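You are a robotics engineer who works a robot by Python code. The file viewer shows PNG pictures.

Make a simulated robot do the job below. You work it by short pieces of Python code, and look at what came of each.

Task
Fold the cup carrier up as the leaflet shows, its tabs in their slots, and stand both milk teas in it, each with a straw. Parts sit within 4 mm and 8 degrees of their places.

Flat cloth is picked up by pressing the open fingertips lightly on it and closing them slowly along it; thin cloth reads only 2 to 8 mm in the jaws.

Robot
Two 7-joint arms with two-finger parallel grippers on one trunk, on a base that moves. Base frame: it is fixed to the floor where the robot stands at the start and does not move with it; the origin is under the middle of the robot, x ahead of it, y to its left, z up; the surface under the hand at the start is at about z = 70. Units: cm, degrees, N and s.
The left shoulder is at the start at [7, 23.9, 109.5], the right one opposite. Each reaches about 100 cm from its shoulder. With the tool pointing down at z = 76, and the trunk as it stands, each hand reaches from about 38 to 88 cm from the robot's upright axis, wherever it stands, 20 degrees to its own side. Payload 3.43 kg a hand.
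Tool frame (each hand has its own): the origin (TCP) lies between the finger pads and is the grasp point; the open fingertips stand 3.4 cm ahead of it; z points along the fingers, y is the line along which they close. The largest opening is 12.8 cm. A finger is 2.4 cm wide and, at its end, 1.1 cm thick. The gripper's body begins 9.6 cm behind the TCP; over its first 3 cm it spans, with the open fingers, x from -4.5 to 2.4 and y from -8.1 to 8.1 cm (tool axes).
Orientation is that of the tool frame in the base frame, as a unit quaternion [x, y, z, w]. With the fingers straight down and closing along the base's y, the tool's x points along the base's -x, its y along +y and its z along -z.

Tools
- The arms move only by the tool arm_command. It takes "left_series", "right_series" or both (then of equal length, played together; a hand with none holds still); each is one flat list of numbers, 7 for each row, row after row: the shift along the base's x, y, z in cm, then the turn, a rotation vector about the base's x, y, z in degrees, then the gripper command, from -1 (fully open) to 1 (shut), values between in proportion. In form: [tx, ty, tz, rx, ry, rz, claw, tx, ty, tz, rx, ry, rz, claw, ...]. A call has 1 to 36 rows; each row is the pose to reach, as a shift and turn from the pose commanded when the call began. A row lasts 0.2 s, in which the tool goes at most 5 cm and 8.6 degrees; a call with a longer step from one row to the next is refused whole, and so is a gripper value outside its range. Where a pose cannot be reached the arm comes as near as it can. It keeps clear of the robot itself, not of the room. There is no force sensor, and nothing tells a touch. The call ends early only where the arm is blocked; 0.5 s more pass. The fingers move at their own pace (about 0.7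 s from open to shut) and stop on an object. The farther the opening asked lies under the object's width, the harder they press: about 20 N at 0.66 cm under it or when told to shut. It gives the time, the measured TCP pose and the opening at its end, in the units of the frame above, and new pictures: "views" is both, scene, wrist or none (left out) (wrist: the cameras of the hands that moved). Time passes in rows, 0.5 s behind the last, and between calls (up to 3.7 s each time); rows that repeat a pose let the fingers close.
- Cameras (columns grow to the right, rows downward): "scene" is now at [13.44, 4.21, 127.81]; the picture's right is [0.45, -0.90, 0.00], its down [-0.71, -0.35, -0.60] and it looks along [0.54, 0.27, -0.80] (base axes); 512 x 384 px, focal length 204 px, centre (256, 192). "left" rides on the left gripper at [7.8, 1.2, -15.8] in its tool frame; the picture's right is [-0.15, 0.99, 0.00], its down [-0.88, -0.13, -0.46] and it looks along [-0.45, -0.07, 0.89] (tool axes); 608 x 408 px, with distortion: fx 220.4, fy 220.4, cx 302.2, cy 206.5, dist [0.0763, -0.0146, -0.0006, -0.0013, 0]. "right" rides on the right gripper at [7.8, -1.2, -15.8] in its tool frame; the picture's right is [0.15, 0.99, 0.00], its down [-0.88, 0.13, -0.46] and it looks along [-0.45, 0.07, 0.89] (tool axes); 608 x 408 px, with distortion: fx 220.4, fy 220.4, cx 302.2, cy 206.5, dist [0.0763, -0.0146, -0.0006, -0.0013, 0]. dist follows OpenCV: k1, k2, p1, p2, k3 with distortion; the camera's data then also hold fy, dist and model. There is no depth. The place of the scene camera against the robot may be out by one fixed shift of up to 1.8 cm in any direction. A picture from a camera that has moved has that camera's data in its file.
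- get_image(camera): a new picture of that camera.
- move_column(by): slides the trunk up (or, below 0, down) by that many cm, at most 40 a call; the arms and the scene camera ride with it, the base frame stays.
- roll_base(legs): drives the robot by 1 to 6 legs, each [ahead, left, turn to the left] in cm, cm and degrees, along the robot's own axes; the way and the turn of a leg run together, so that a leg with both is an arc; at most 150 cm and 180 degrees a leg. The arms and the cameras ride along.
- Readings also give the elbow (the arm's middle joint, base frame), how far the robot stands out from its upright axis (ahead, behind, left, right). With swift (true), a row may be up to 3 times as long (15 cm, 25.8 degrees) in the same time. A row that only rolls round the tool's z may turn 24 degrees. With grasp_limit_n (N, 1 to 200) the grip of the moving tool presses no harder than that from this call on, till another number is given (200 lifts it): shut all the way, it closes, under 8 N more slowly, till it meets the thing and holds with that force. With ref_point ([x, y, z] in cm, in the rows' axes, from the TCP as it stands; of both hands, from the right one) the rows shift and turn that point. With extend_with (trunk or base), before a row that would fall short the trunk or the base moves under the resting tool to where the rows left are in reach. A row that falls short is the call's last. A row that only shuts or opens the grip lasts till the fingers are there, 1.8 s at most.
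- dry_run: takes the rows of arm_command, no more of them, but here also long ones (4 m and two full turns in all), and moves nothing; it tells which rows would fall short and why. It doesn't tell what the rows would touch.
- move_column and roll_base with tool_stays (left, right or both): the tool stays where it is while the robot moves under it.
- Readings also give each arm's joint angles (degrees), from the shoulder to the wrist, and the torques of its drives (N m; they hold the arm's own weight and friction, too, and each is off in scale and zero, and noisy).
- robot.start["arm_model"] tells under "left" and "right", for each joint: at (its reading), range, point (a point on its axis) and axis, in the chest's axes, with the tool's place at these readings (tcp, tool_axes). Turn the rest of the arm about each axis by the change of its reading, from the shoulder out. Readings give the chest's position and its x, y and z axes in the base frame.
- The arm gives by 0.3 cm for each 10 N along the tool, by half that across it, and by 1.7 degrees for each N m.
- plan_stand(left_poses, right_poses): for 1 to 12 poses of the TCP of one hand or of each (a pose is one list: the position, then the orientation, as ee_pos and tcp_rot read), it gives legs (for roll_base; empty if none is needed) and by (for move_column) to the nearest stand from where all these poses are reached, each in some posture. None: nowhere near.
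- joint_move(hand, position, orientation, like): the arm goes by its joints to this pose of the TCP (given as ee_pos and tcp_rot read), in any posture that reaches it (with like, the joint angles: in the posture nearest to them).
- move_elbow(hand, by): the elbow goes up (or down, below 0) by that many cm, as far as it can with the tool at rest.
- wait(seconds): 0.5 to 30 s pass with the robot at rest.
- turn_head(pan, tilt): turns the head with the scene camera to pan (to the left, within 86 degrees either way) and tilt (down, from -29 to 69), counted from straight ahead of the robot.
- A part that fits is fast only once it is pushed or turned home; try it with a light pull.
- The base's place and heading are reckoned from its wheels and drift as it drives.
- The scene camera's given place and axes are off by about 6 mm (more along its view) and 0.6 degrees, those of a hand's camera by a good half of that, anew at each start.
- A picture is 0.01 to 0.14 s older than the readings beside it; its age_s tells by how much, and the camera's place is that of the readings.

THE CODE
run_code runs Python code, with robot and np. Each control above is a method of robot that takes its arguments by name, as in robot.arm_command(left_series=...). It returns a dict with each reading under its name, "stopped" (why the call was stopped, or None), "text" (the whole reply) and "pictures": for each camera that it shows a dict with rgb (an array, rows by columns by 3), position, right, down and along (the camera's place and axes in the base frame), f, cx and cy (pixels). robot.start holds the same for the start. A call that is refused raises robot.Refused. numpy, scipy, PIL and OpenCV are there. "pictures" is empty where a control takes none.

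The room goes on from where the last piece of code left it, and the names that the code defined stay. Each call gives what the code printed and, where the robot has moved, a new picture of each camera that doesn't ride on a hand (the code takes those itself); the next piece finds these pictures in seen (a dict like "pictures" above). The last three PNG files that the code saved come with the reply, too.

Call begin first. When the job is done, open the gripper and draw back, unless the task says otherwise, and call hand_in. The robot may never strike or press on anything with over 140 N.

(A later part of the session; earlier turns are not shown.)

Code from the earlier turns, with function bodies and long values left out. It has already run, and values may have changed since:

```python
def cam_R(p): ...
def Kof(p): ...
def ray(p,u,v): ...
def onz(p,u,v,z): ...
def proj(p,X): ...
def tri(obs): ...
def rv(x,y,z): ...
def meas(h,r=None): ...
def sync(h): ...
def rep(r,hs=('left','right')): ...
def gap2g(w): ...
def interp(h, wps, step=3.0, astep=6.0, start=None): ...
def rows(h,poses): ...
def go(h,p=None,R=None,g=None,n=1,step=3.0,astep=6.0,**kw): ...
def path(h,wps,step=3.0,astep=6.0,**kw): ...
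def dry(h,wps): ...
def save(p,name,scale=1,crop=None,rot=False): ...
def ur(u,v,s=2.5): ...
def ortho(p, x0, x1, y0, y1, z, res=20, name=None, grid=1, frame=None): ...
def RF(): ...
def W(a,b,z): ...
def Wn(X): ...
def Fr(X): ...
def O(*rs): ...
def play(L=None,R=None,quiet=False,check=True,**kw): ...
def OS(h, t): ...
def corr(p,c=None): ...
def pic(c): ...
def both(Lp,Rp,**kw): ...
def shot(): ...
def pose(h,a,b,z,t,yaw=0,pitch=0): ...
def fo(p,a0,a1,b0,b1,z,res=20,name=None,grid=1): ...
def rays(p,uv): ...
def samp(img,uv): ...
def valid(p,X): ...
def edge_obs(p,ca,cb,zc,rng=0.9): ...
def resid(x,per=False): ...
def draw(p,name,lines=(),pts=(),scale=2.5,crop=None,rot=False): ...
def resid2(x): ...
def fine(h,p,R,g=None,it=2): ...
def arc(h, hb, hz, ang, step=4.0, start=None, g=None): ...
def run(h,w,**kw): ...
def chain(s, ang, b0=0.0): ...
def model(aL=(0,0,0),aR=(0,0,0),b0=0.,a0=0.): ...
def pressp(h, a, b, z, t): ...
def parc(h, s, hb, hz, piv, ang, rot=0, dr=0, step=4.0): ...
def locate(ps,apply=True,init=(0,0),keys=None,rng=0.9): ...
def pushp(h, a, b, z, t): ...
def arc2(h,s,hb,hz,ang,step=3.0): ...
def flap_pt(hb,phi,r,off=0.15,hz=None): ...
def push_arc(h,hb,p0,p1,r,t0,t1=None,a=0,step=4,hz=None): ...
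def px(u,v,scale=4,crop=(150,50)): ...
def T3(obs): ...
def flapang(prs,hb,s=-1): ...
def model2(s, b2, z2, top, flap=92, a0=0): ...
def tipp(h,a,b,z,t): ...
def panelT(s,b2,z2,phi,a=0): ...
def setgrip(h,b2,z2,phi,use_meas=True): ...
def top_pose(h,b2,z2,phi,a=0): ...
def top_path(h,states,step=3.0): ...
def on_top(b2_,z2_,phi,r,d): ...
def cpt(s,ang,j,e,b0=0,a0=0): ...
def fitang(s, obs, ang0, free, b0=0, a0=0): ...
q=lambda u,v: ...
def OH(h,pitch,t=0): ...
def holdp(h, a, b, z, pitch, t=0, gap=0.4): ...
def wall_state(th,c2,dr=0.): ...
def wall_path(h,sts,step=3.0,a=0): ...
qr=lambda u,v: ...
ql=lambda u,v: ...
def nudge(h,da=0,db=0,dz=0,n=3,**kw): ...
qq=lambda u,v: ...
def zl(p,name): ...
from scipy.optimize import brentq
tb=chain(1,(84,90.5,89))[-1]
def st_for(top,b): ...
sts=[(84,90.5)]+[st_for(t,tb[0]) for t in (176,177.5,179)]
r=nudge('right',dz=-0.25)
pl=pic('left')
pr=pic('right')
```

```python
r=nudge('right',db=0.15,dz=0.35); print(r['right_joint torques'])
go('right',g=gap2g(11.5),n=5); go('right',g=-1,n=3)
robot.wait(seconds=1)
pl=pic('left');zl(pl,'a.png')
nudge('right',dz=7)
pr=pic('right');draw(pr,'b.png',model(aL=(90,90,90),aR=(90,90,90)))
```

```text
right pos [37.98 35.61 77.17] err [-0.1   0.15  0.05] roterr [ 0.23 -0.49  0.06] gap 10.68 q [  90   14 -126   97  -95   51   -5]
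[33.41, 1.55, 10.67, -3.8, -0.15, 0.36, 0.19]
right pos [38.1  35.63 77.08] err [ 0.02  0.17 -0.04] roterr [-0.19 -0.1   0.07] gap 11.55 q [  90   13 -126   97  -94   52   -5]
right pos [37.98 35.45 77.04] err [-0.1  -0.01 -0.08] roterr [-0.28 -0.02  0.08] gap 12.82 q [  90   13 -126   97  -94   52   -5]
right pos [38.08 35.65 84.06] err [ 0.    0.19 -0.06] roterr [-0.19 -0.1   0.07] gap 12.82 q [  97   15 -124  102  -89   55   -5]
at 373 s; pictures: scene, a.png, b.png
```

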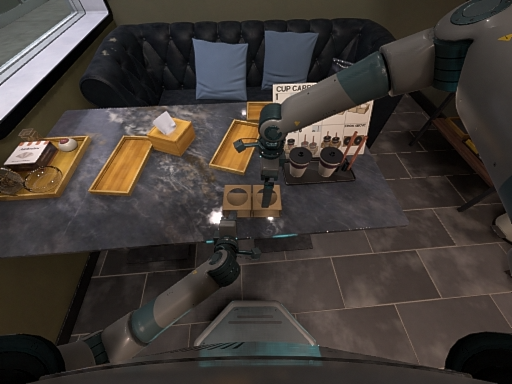

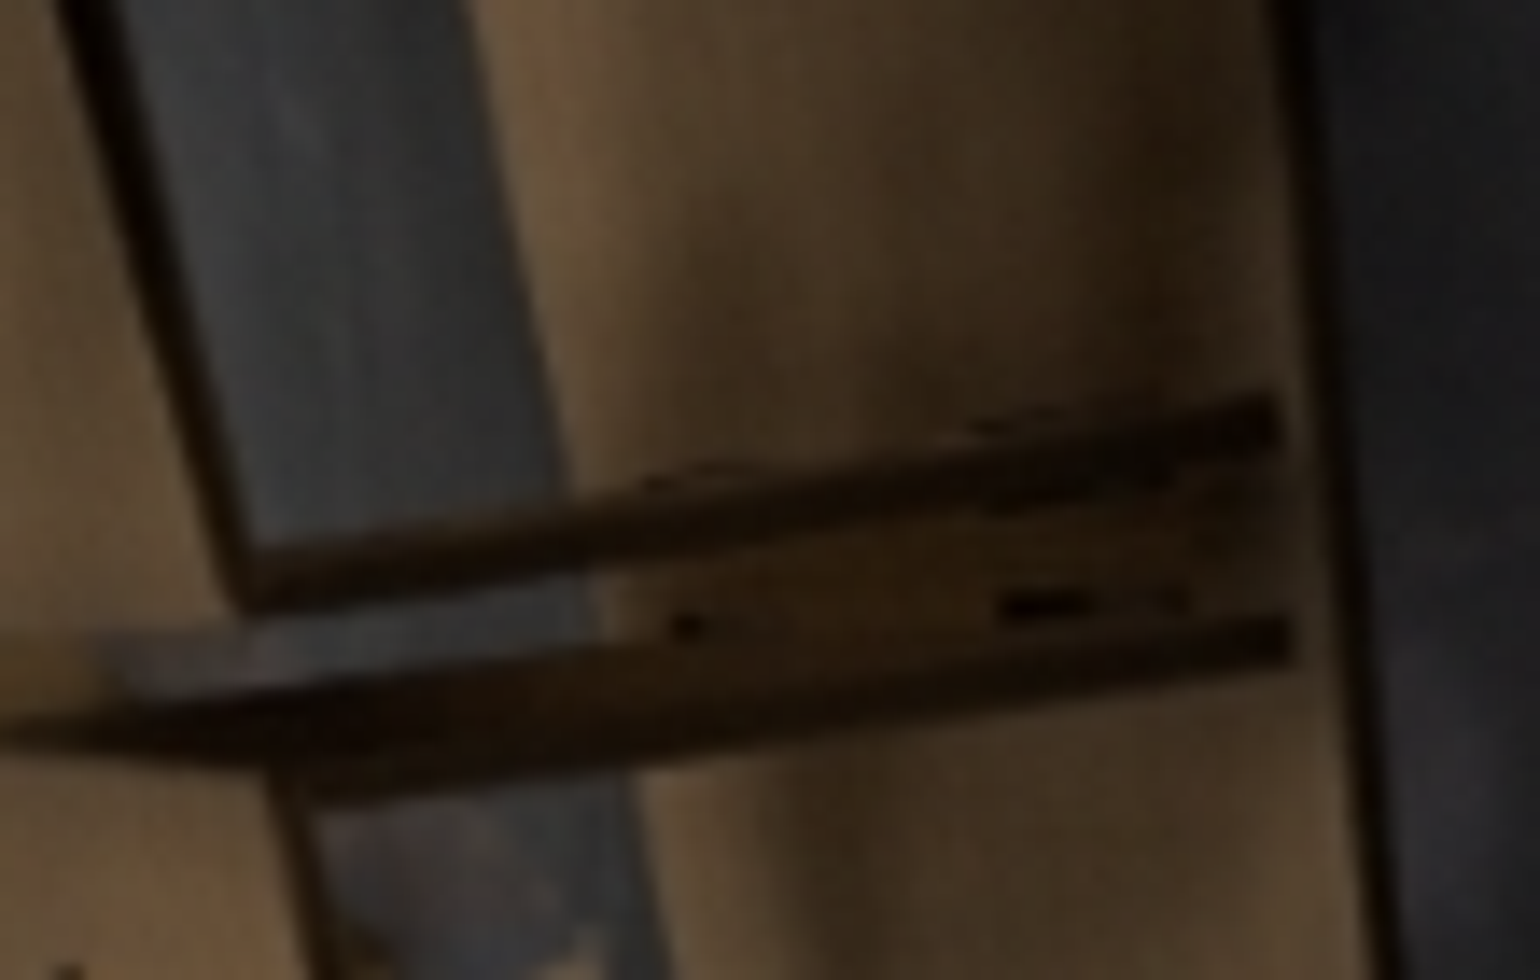

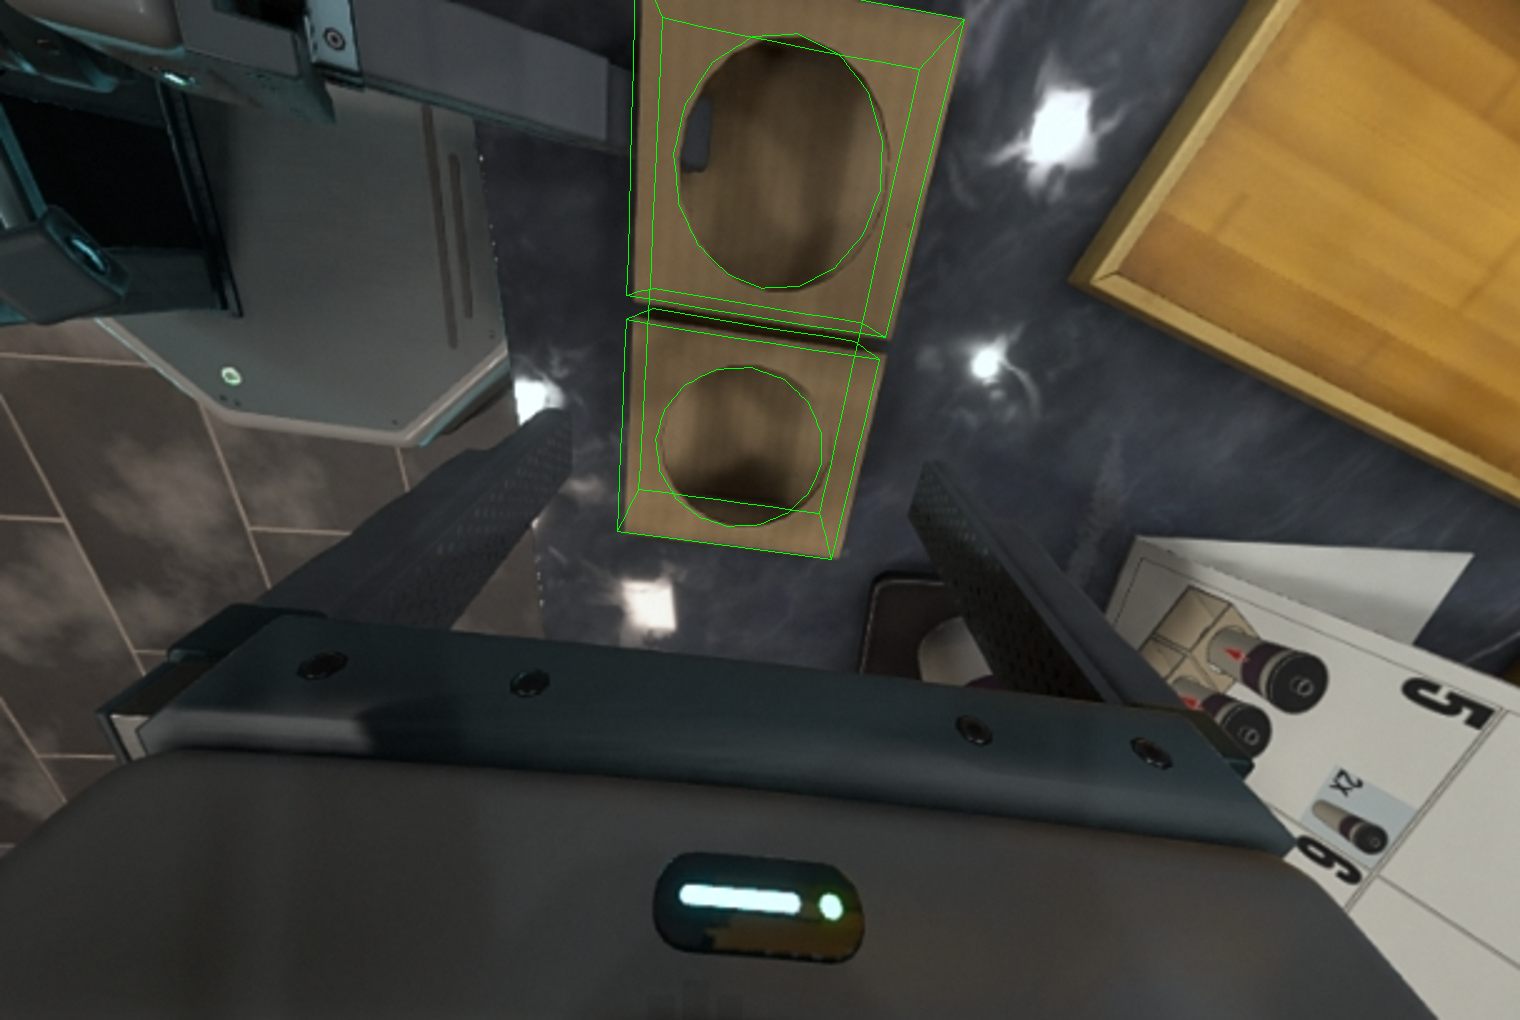

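```python
go('left',*holdp('left',-4.4,6.6,70.9,60,gap=0.3),n=3)
path('left',[(*holdp('left',-9,6.6,72,60,gap=0.3),None),(*holdp('left',-11,2.5,76,60,gap=0.3),None)],step=1.2)
pl=pic('left');draw(pl,'a.png',model(aL=(90,90,90),aR=(90,90,90)),scale=5,crop=(180,0,420,260))
path('right',[(W(0,-10,96),OS('right',-10),None),(W(8,-24,97),O(),None)])
S1=pic('right');save(S1,'b.png',2.5,rot=True)
go('right',W(14,-33,97),O())
S2=pic('right');save(S2,'c.png',2.5,rot=True)
```

```text
left pos [30.29 46.21 73.7 ] err [-0.    0.04  0.02] roterr [-0.38  0.03 -0.2 ] gap 0.35 q [  0  20 -52 119 -38 -69 150]
left pos [23.92 41.61 78.83] err [-0.08  0.    0.05] roterr [-0.38  0.03 -0.2 ] gap 0.35 q [ -5  14 -58 129 -46 -78 144]
right pos [47.2  16.67 97.05] err [ 0.04 -0.03  0.05] roterr [ 0.25 -0.45 -0.08] gap 12.82 q [ 105   38 -114   98  -81   73 -123]
right pos [53.6   8.2  97.02] err [-0.19  0.05  0.02] roterr [ 0.24 -0.34 -0.2 ] gap 12.82 q [ 103   41 -114   84  -78   75 -140]
at 384 s; pictures: scene, a.png, b.png, c.png
```

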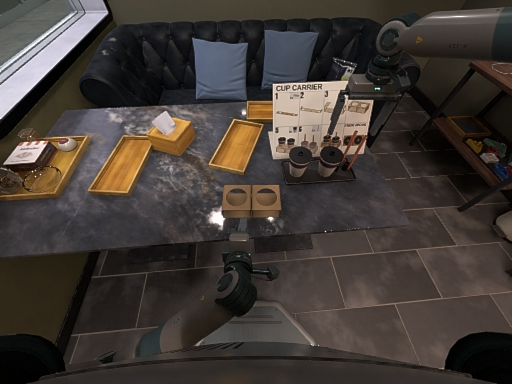

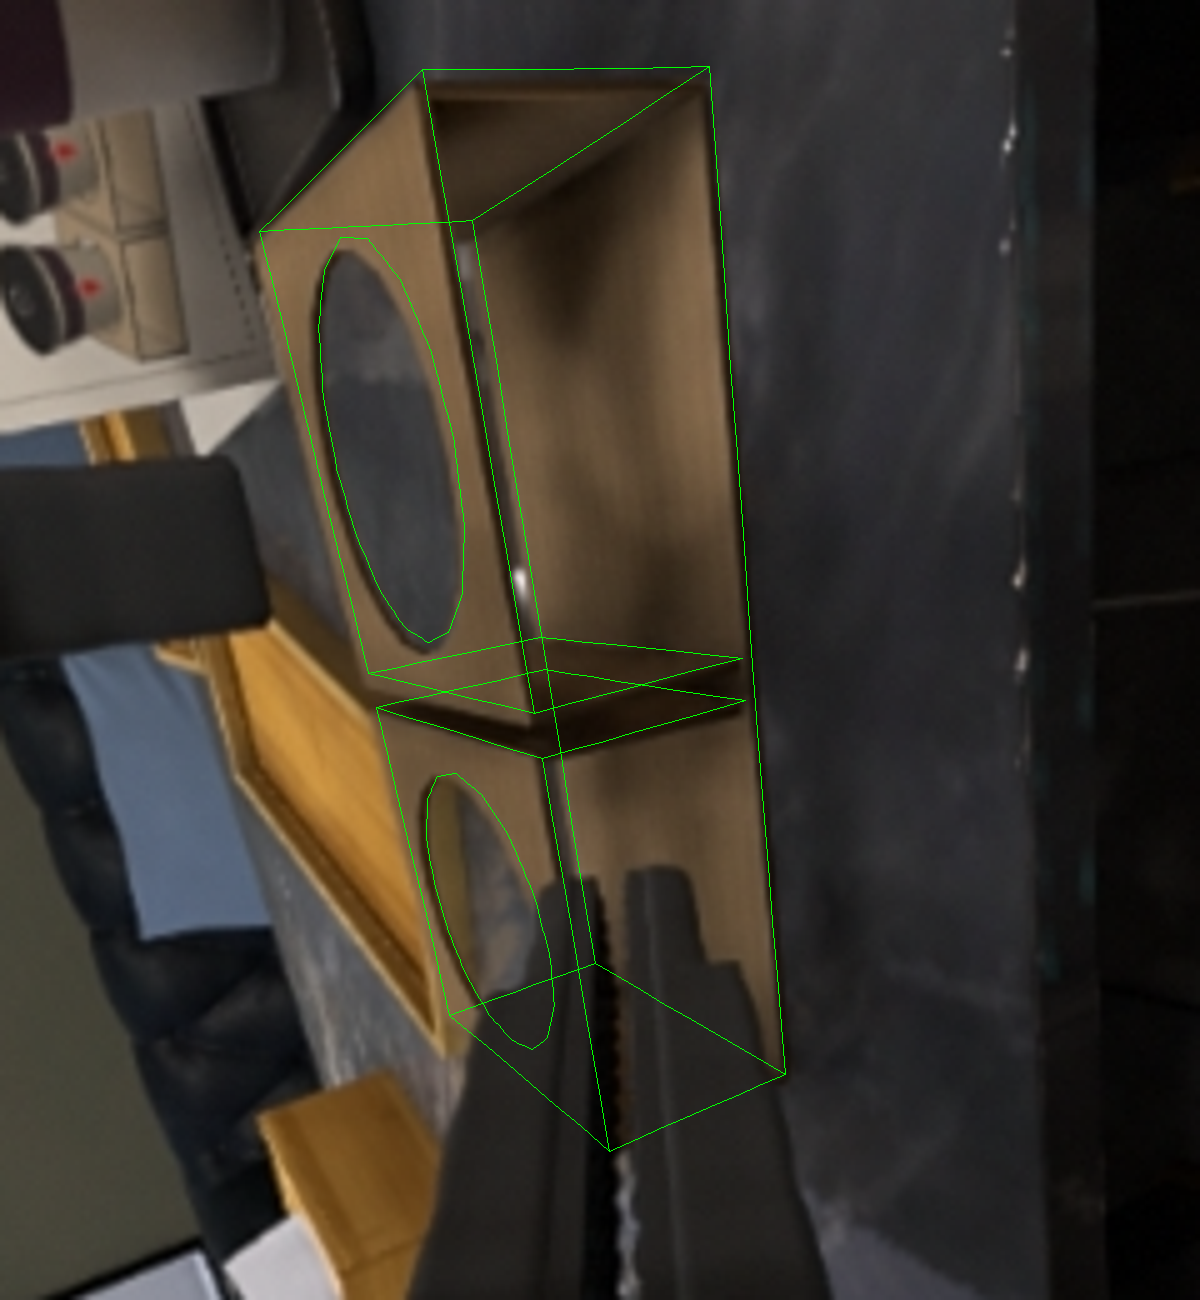

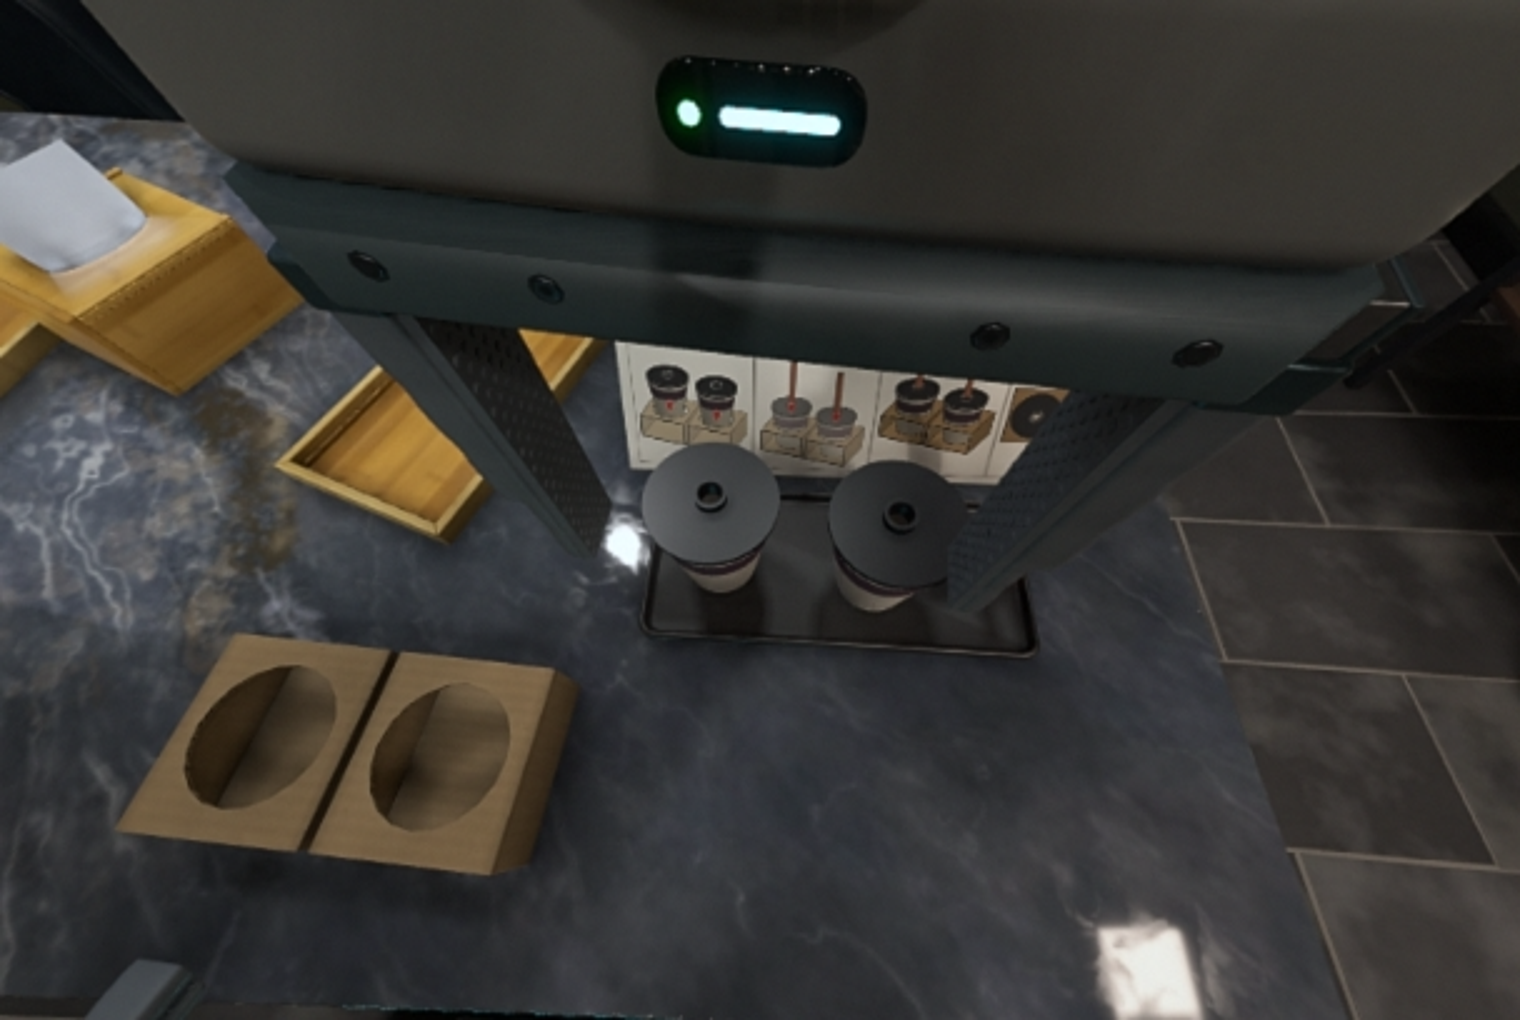

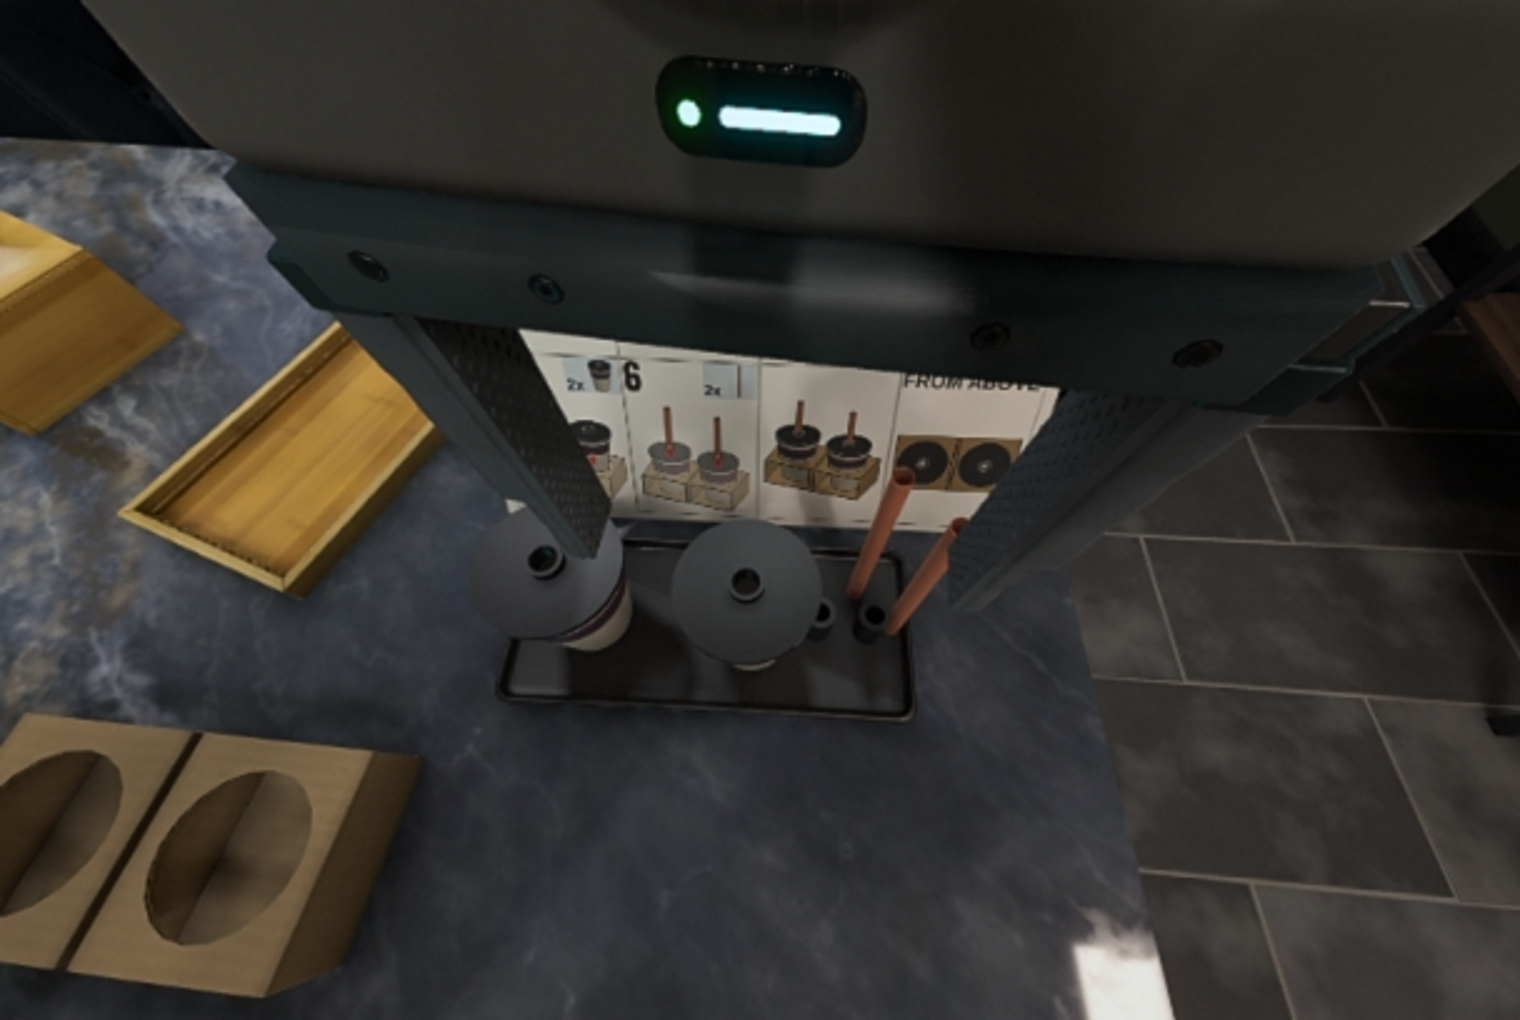

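```python
def u2(u,v): return (608-u/2.5-0.5,408-v/2.5-0.5)
c1,e=T3([(S1,*u2(711,494)),(S2,*u2(545,560))]);print(c1,e)
c2,e=T3([(S1,*u2(900,514)),(S2,*u2(746,583))]);print(c2,e)
print('straw bases',Fr(onz(S2,*u2(856,594),70.4)),Fr(onz(S2,*u2(893,629),70.4)),'tops',Fr(onz(S2,*u2(903,476),88.6)),Fr(onz(S2,*u2(962,526),88.6)))
print('leaflet bottom',Fr(onz(S1,*u2(632,468),70.3)),Fr(onz(S2,*u2(930,531),70.3)))
path('right',[(W(c1[0],c1[1]-3,96),OS('right',0),None),(W(c1[0],c1[1],90),OS('right',0),None)])
S3=pic('right')
def circ(a,b,z,r,n=33): return [W(a+r*np.cos(t),b+r*np.sin(t),z) for t in np.linspace(0,2*np.pi,n)]
draw(S3,'a.png',[circ(c1[0],c1[1],c1[2],0.95),circ(c1[0],c1[1],c1[2]-0.8,4.5),circ(c2[0],c2[1],c2[2],0.95),circ(c2[0],c2[1],c2[2]-0.8,4.5)],scale=5,crop=(170,60,440,270))
draw(S2,'b.png',[circ(c1[0],c1[1],c1[2],0.95),circ(c1[0],c1[1],c1[2]-0.8,4.5),circ(c2[0],c2[1],c2[2],0.95),circ(c2[0],c2[1],c2[2]-0.8,4.5)],scale=6,crop=(200,110,440,240),rot=True)
```

```text
[ 16.32 -19.12  82.1 ] [np.float64(0.03), np.float64(0.03)]
[ 16.58 -31.06  82.09] [np.float64(0.06), np.float64(0.06)]
straw bases [ 21.03 -38.92  70.4 ] [ 18.65 -41.89  70.4 ] tops [ 21.  -38.6  88.6] [ 18.58 -41.43  88.6 ]
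leaflet bottom [24.31 -9.42 70.3 ] [ 27.52 -44.73  70.3 ]
right pos [55.11 22.31 89.98] err [-0.01  0.15 -0.02] roterr [-0.32 -0.01 -0.12] gap 12.82 q [  99   23 -121   76  -74   66  -42]
at 388 s; pictures: scene, a.png, b.png
```

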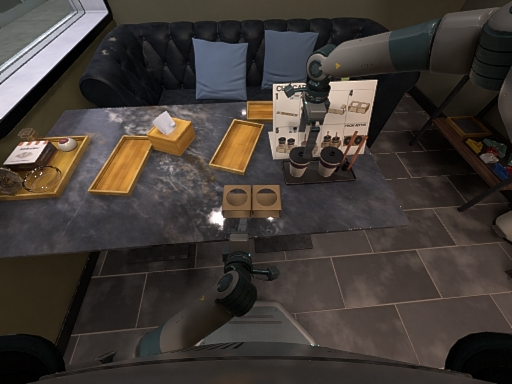

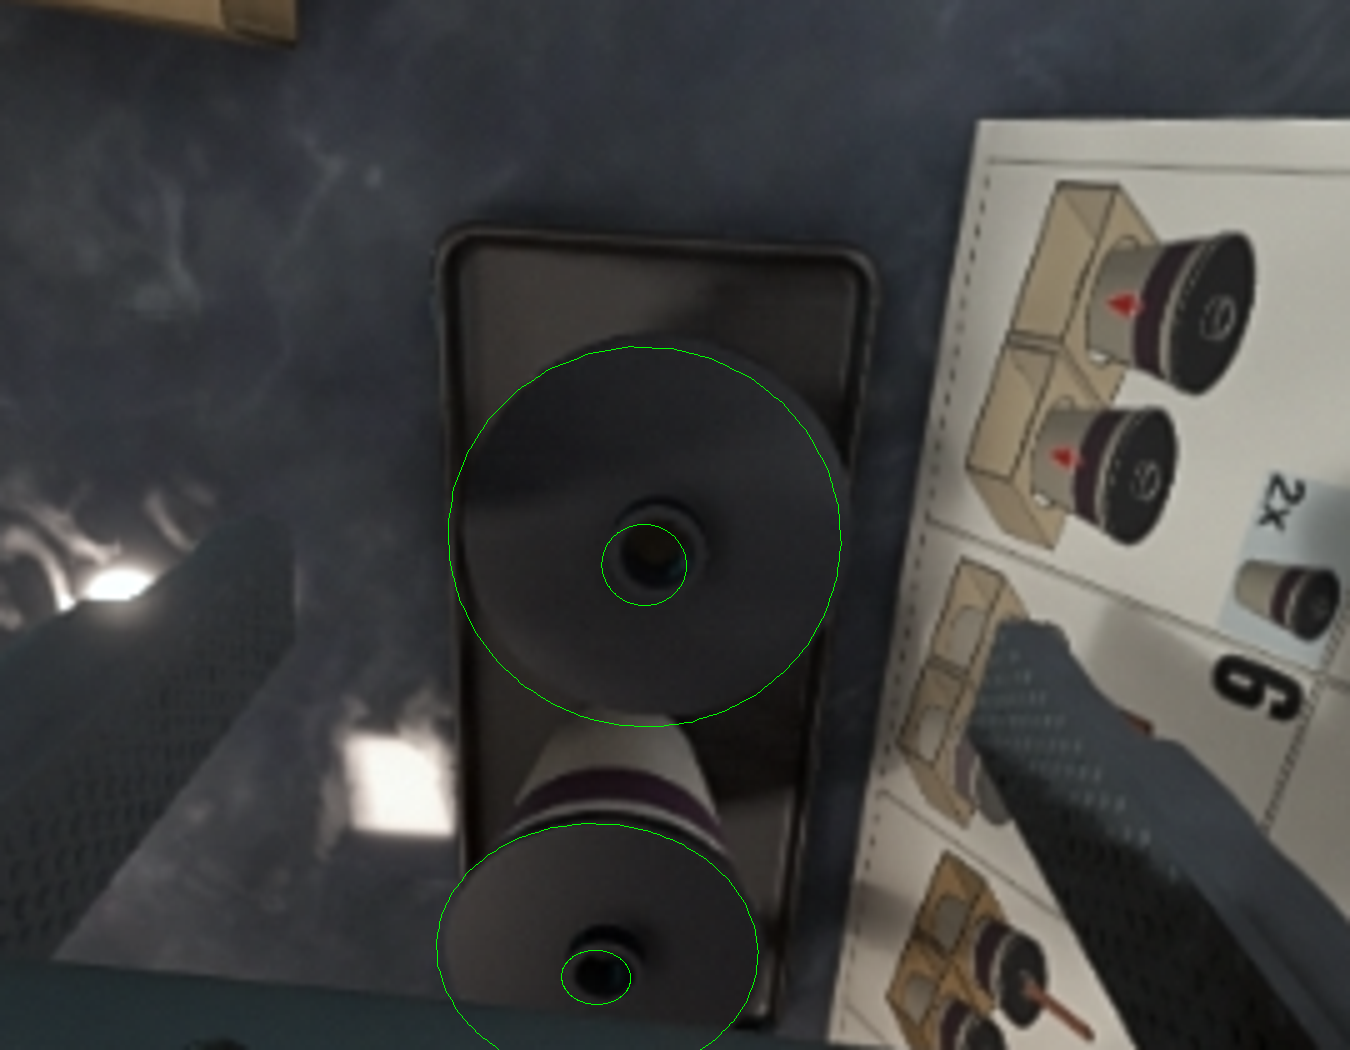

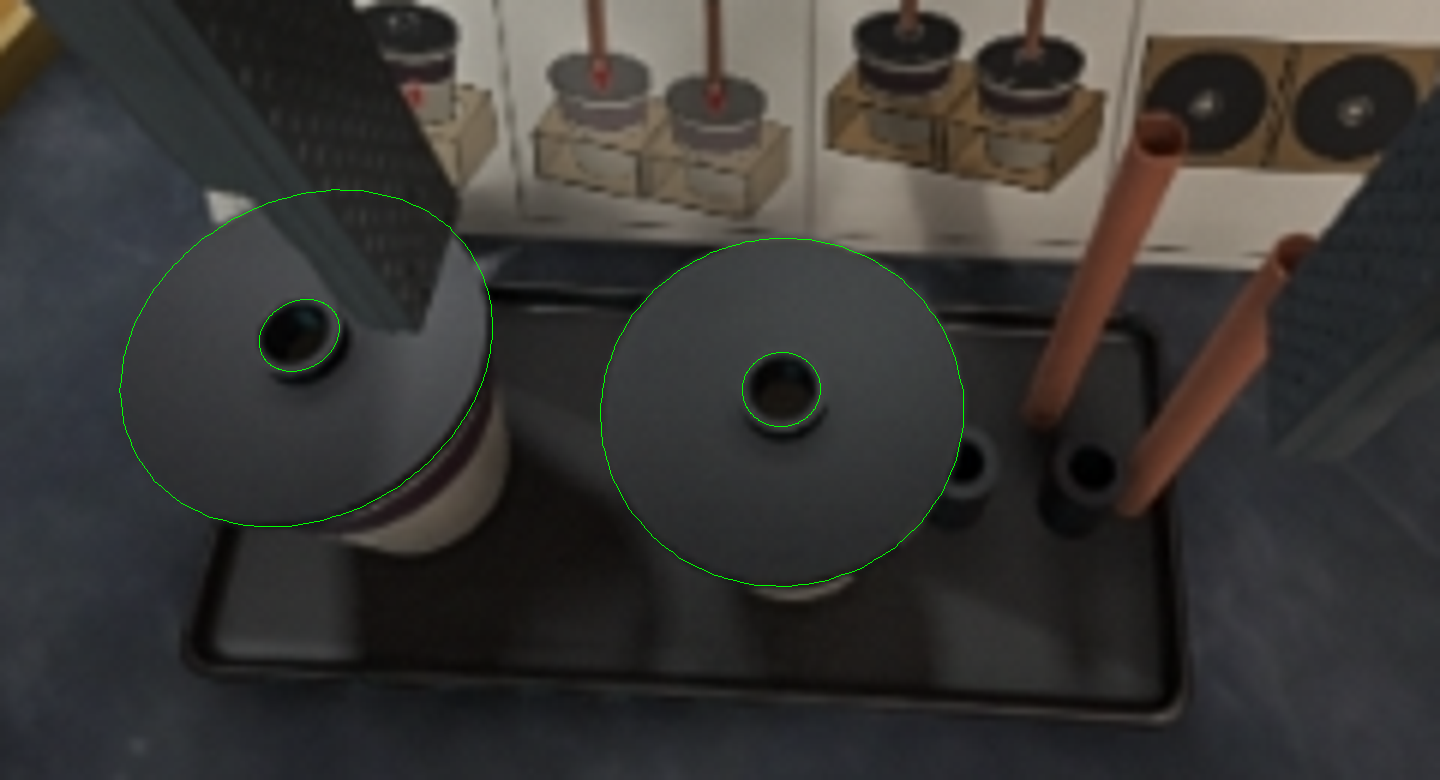

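```python
print(Fr(onz(S3,*px(657,553,5,(170,60)),82.1)),Fr(onz(S3,*px(604,968,5,(170,60)),82.1)))
go('right',W(16.4,-18.95,84),OS('right',0),gap2g(11.3),step=2)
fine('right',W(16.4,-18.95,81.2),OS('right',0),it=1)
pr=pic('right');draw(pr,'a.png',[circ(16.5,-18.95,82.1,0.95),circ(16.5,-18.95,81.3,4.5)],scale=4,crop=(150,60,460,290))
```

```text
[ 16.57 -18.79  82.1 ] [ 16.75 -30.69  82.1 ]
right pos [55.12 22.38 83.98] err [-0.06  0.04 -0.02] roterr [-0.34  0.31 -0.12] gap 11.3 q [  93   22 -121   72  -77   63  -43]
right pos [55.24 22.32 81.1 ] err [ 0.06 -0.02 -0.1 ] roterr [-0.16 -0.17  0.04] gap 11.3 q [  91   21 -123   70  -77   60  -43]
at 391 s; pictures: scene, a.png
```

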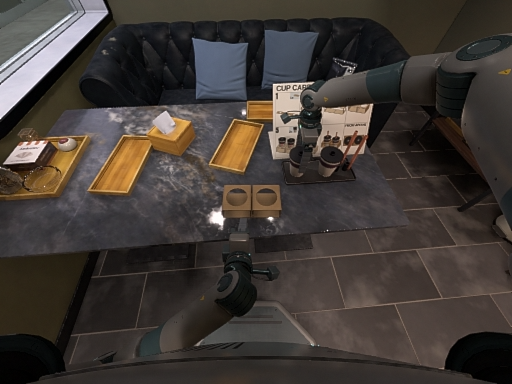

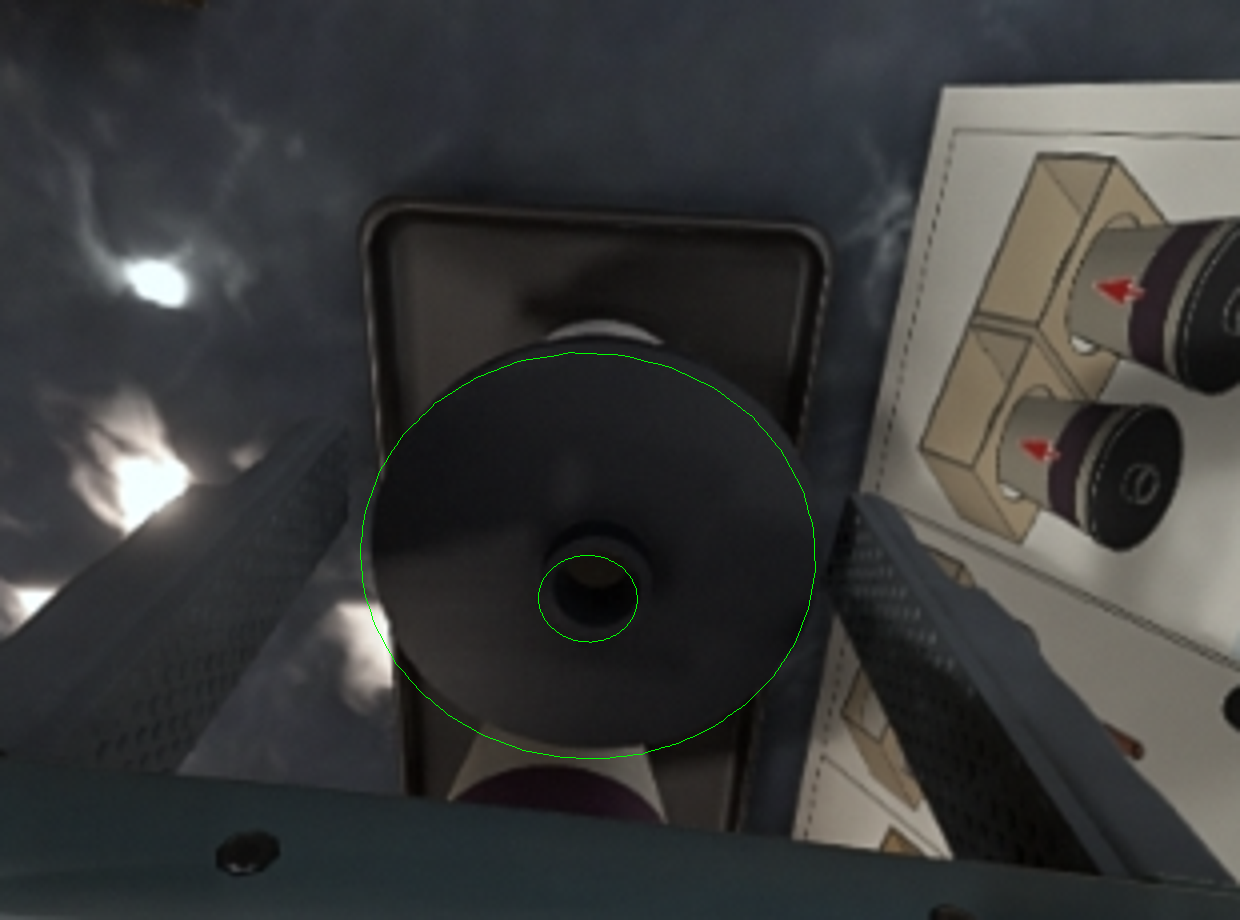

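```python
print(meas('right')); print(meas('left'))
pr=pic('right'); pl=pic('left')
draw(pr,'r.png',[circ(16.5,-18.95,81.3,4.5),circ(16.5,-18.95,82.1,1.0)],[],2.5)
save(pl,'l.png',2.0)
```

```text
(array([55.24, 22.32, 81.1 ]), Rotation.from_matrix(array([[-0.07,  1.  ,  0.  ],
                            [ 1.  ,  0.07, -0.  ],
                            [-0.  ,  0.  , -1.  ]])))
(array([24.1 , 41.6 , 78.78]), Rotation.from_matrix(array([[ 0.07, -0.5 ,  0.86],
                            [-1.  , -0.04,  0.06],
                            [ 0.01, -0.87, -0.5 ]])))
at 391 s; pictures: r.png, l.png
```

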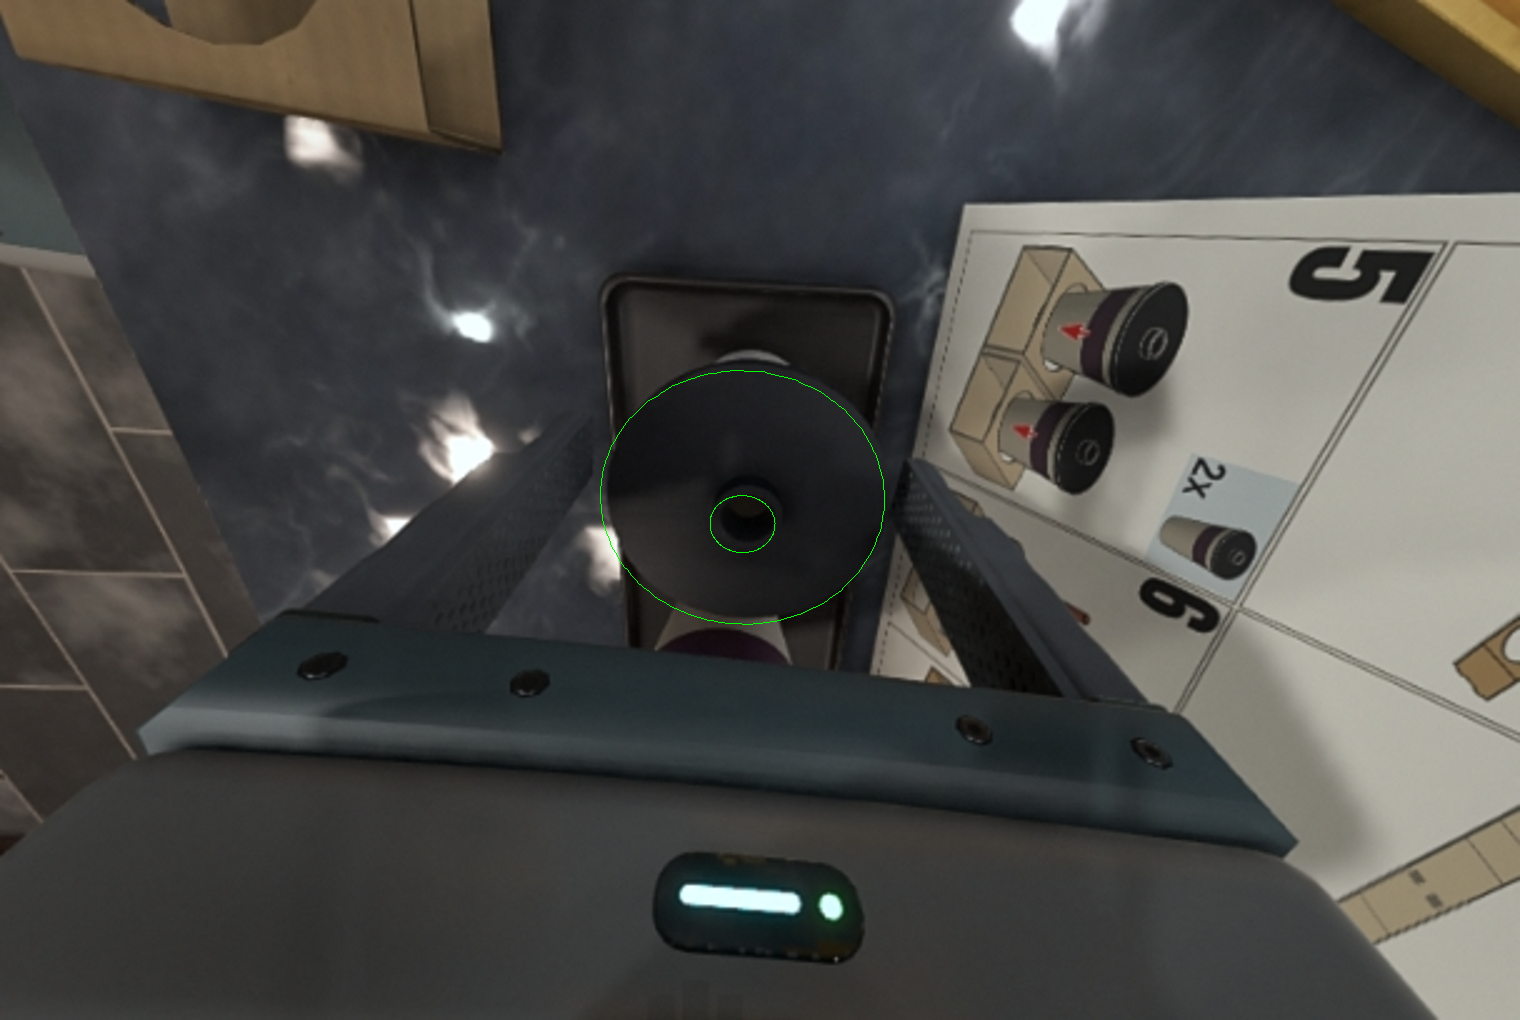

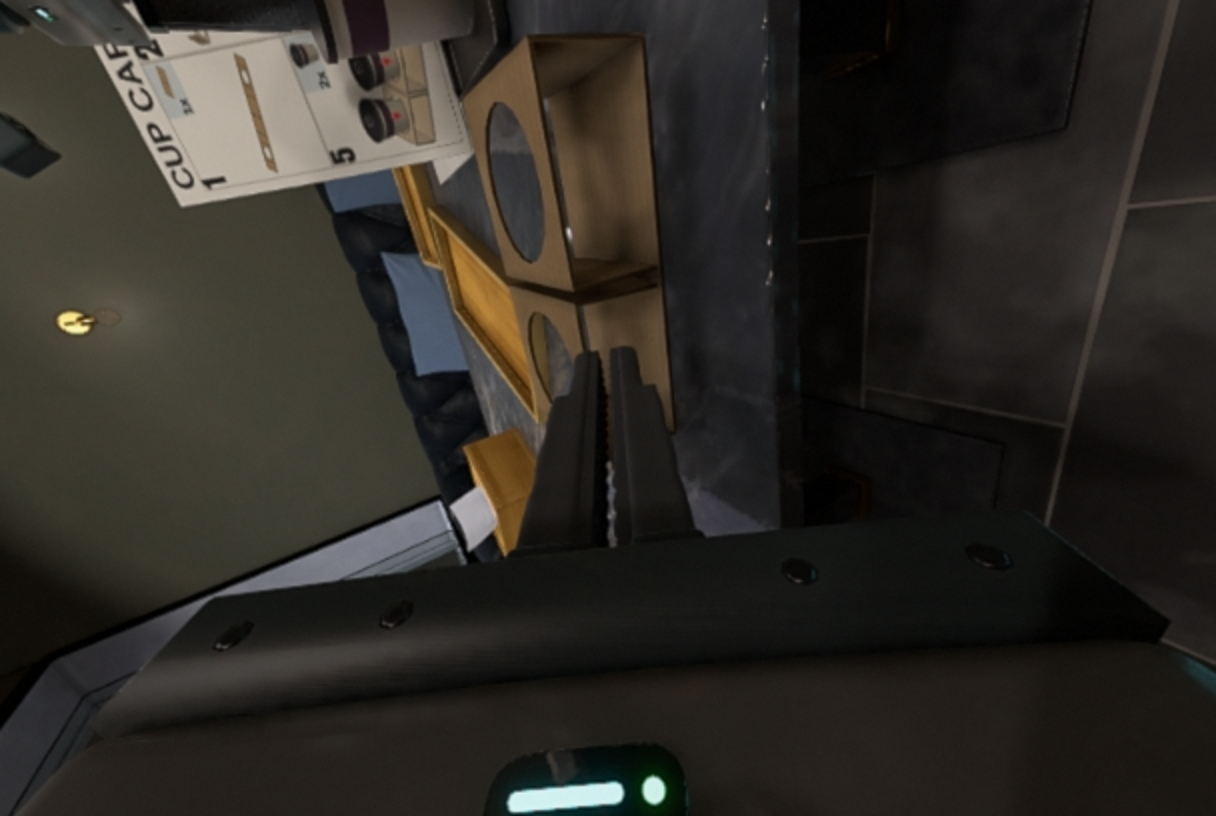

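```python
nudge('right',0.15,0.28,0)
r=go('right',None,None,gap2g(9.8),n=3,grasp_limit_n=12)
r=go('right',None,None,gap2g(8.0),n=7,grasp_limit_n=12)
print(r['text'])
pr=pic('right')
c=Fr(meas('right')[0]); print(c)
draw(pr,'r.png',[circ(c[0],c[1],81.3,4.5),circ(c[0],c[1],82.1,1.0)],[],3.5,crop=(170,80,430,300))
```

```text
right pos [55.35 22.58 81.09] err [ 0.04 -0.05 -0.11] roterr [-0.16 -0.17  0.04] gap 11.3 q [  91   20 -123   70  -77   60  -44]
right pos [55.4  22.51 80.95] err [ 0.09 -0.12 -0.25] roterr [ 0.01 -0.16 -0.12] gap 9.79 q [  91   20 -123   70  -77   60  -44]
right pos [55.42 22.55 80.94] err [ 0.11 -0.08 -0.26] roterr [-0.16 -0.17 -0.21] gap 8.87 q [  91   20 -123   70  -77   60  -44]
clock: 395.5
left_ee_pos: [24.09, 41.6, 78.78]
left_tcp_rot: [0.634, -0.59, 0.343, -0.363]
left_finger_gap: 0.35
left_joint angles: [-5.0, 14.2, -57.8, 129.0, -46.1, -78.6, 143.7]
left_joint torques: [4.03, -2.74, -0.34, 8.49, -0.73, 0.5, 0.07]
left_elbow: [-14.77, 66.71, 80.18]
right_ee_pos: [55.42, 22.55, 80.94]
right_tcp_rot: [0.683, 0.731, 0.0, 0.002]
right_finger_gap: 8.87
right_joint angles: [90.9, 20.5, -122.8, 69.6, -76.9, 60.0, -43.9]
right_joint torques: [34.92, -0.65, 9.49, -4.49, -0.04, -0.19, -0.31]
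right_elbow: [33.48, 2.16, 120.78]
right joints allow a turn about the tool's z of: [220.0, -120.0]
trunk travel left (down, up): [-70.3, 23.7]
robot x, y, heading: [-17.12, 34.49, 4.4]
stands out: [78.0, 29.9, 40.1, 45.2]
chest position: [-16.89, 34.52, 122.0]
chest axes: [[0.9968, 0.0796, -0.0031], [-0.0796, 0.9968, 0.0003], [0.0031, -0.0001, 1.0]]
head pan, tilt: [0.0, 55.1]
[ 16.65 -18.76  80.94]
at 396 s; pictures: scene, r.png
```

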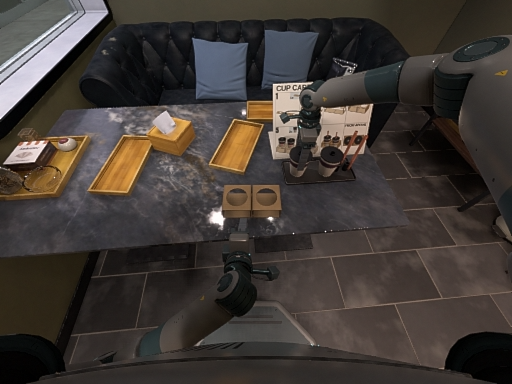

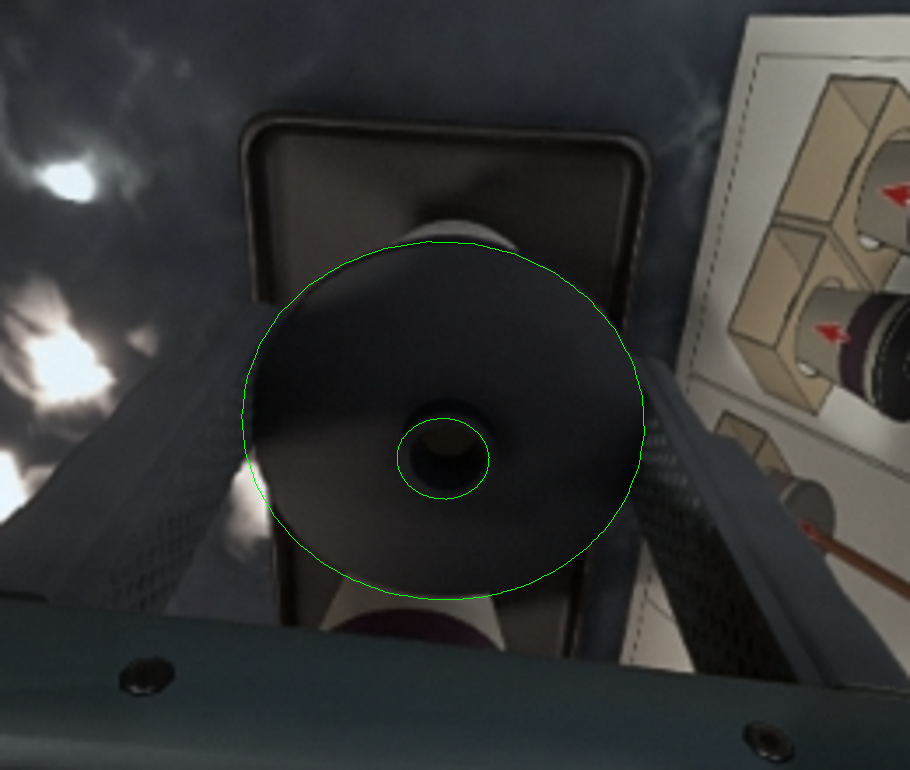

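```python
pr0=pr
r=nudge('right',0,0,2.5,n=6)
pr=pic('right'); pl=pic('left')
c=Fr(meas('right')[0]); print(c, r['right_joint torques'])
draw(pr,'r.png',[circ(c[0],c[1],c[2]+0.36,4.5),circ(c[0],c[1],c[2]+1.16,1.0)],[],3.5,crop=(170,80,430,300))
save(pl,'l.png',3,crop=(100,0,400,150))
```

```text
right pos [55.54 22.46 83.49] err [ 0.23 -0.17 -0.21] roterr [ 0.01 -0.16 -0.12] gap 8.87 q [  93   21 -122   71  -76   62  -44]
[ 16.77 -18.85  83.49] [38.13, 0.64, 11.84, -4.07, 0.02, 0.01, -0.26]
at 397 s; pictures: scene, r.png, l.png
```

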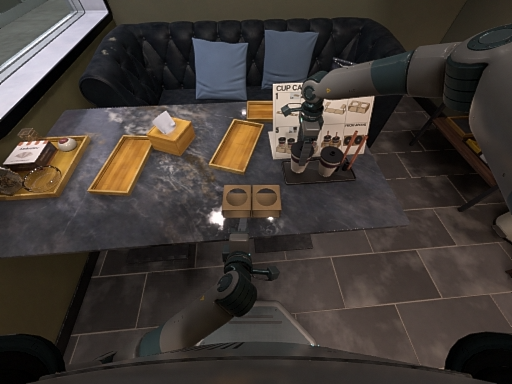

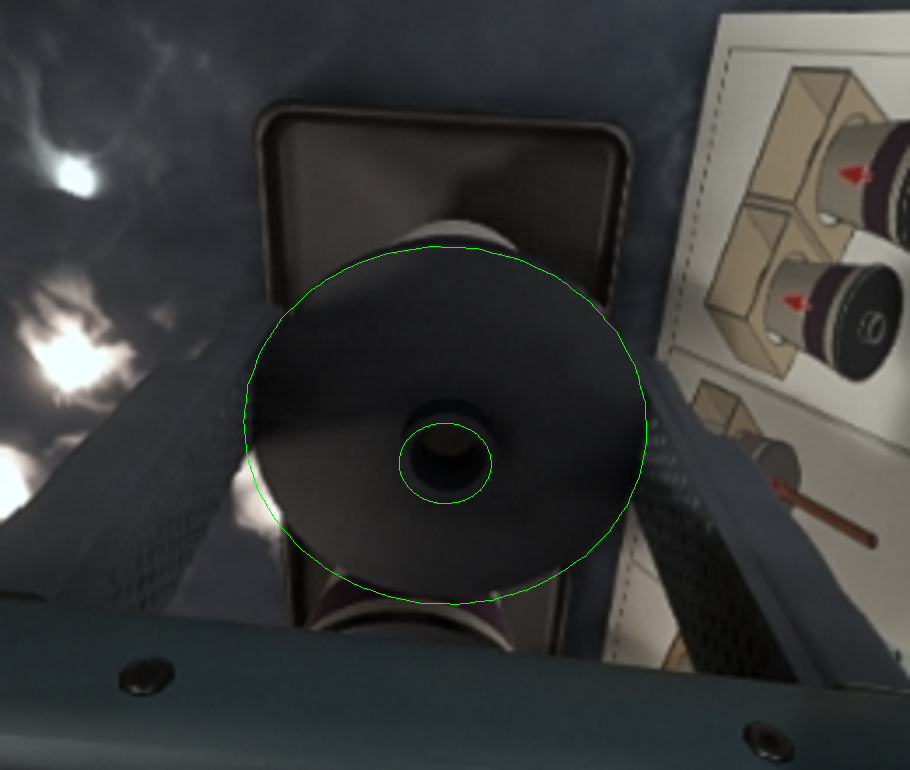

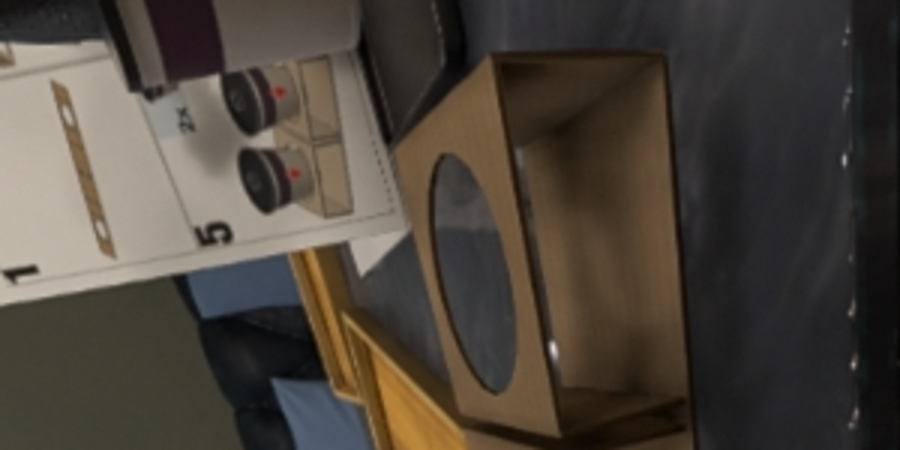

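```python
R0=OS('right',0)
nudge('left',0,10.8,0,n=6)
r=path('right',[(W(16.55,-18.67,89.3),R0,None,5),(W(0,-3,89.3),R0,None,16)])
pr=pic('right'); pl=pic('left')
c=Fr(meas('right')[0]); print(c)
M=model(aL=(90,90,90),aR=(90,90,90))
draw(pr,'r.png',M+[circ(c[0],c[1],c[2]+0.36,4.5),circ(c[0],c[1],c[2]+1.16,1.0)],[],3.5,crop=(170,40,430,300))
draw(pl,'l.png',M,[],3,crop=(50,0,400,280))
PRa=pr
```

```text
left pos [23.28 52.54 78.9 ] err [0.05 0.16 0.12] roterr [-0.31  0.11 -0.16] gap 0.35 q [ -8  30 -51 136 -38 -74 149]
right pos [37.84 37.03 88.96] err [ 0.16 -0.05 -0.34] roterr [-0.15 -0.33 -0.21] gap 8.87 q [ 103   13 -122  102  -84   59   -5]
[ 0.15 -3.06 88.96]
at 404 s; pictures: scene, r.png, l.png
```

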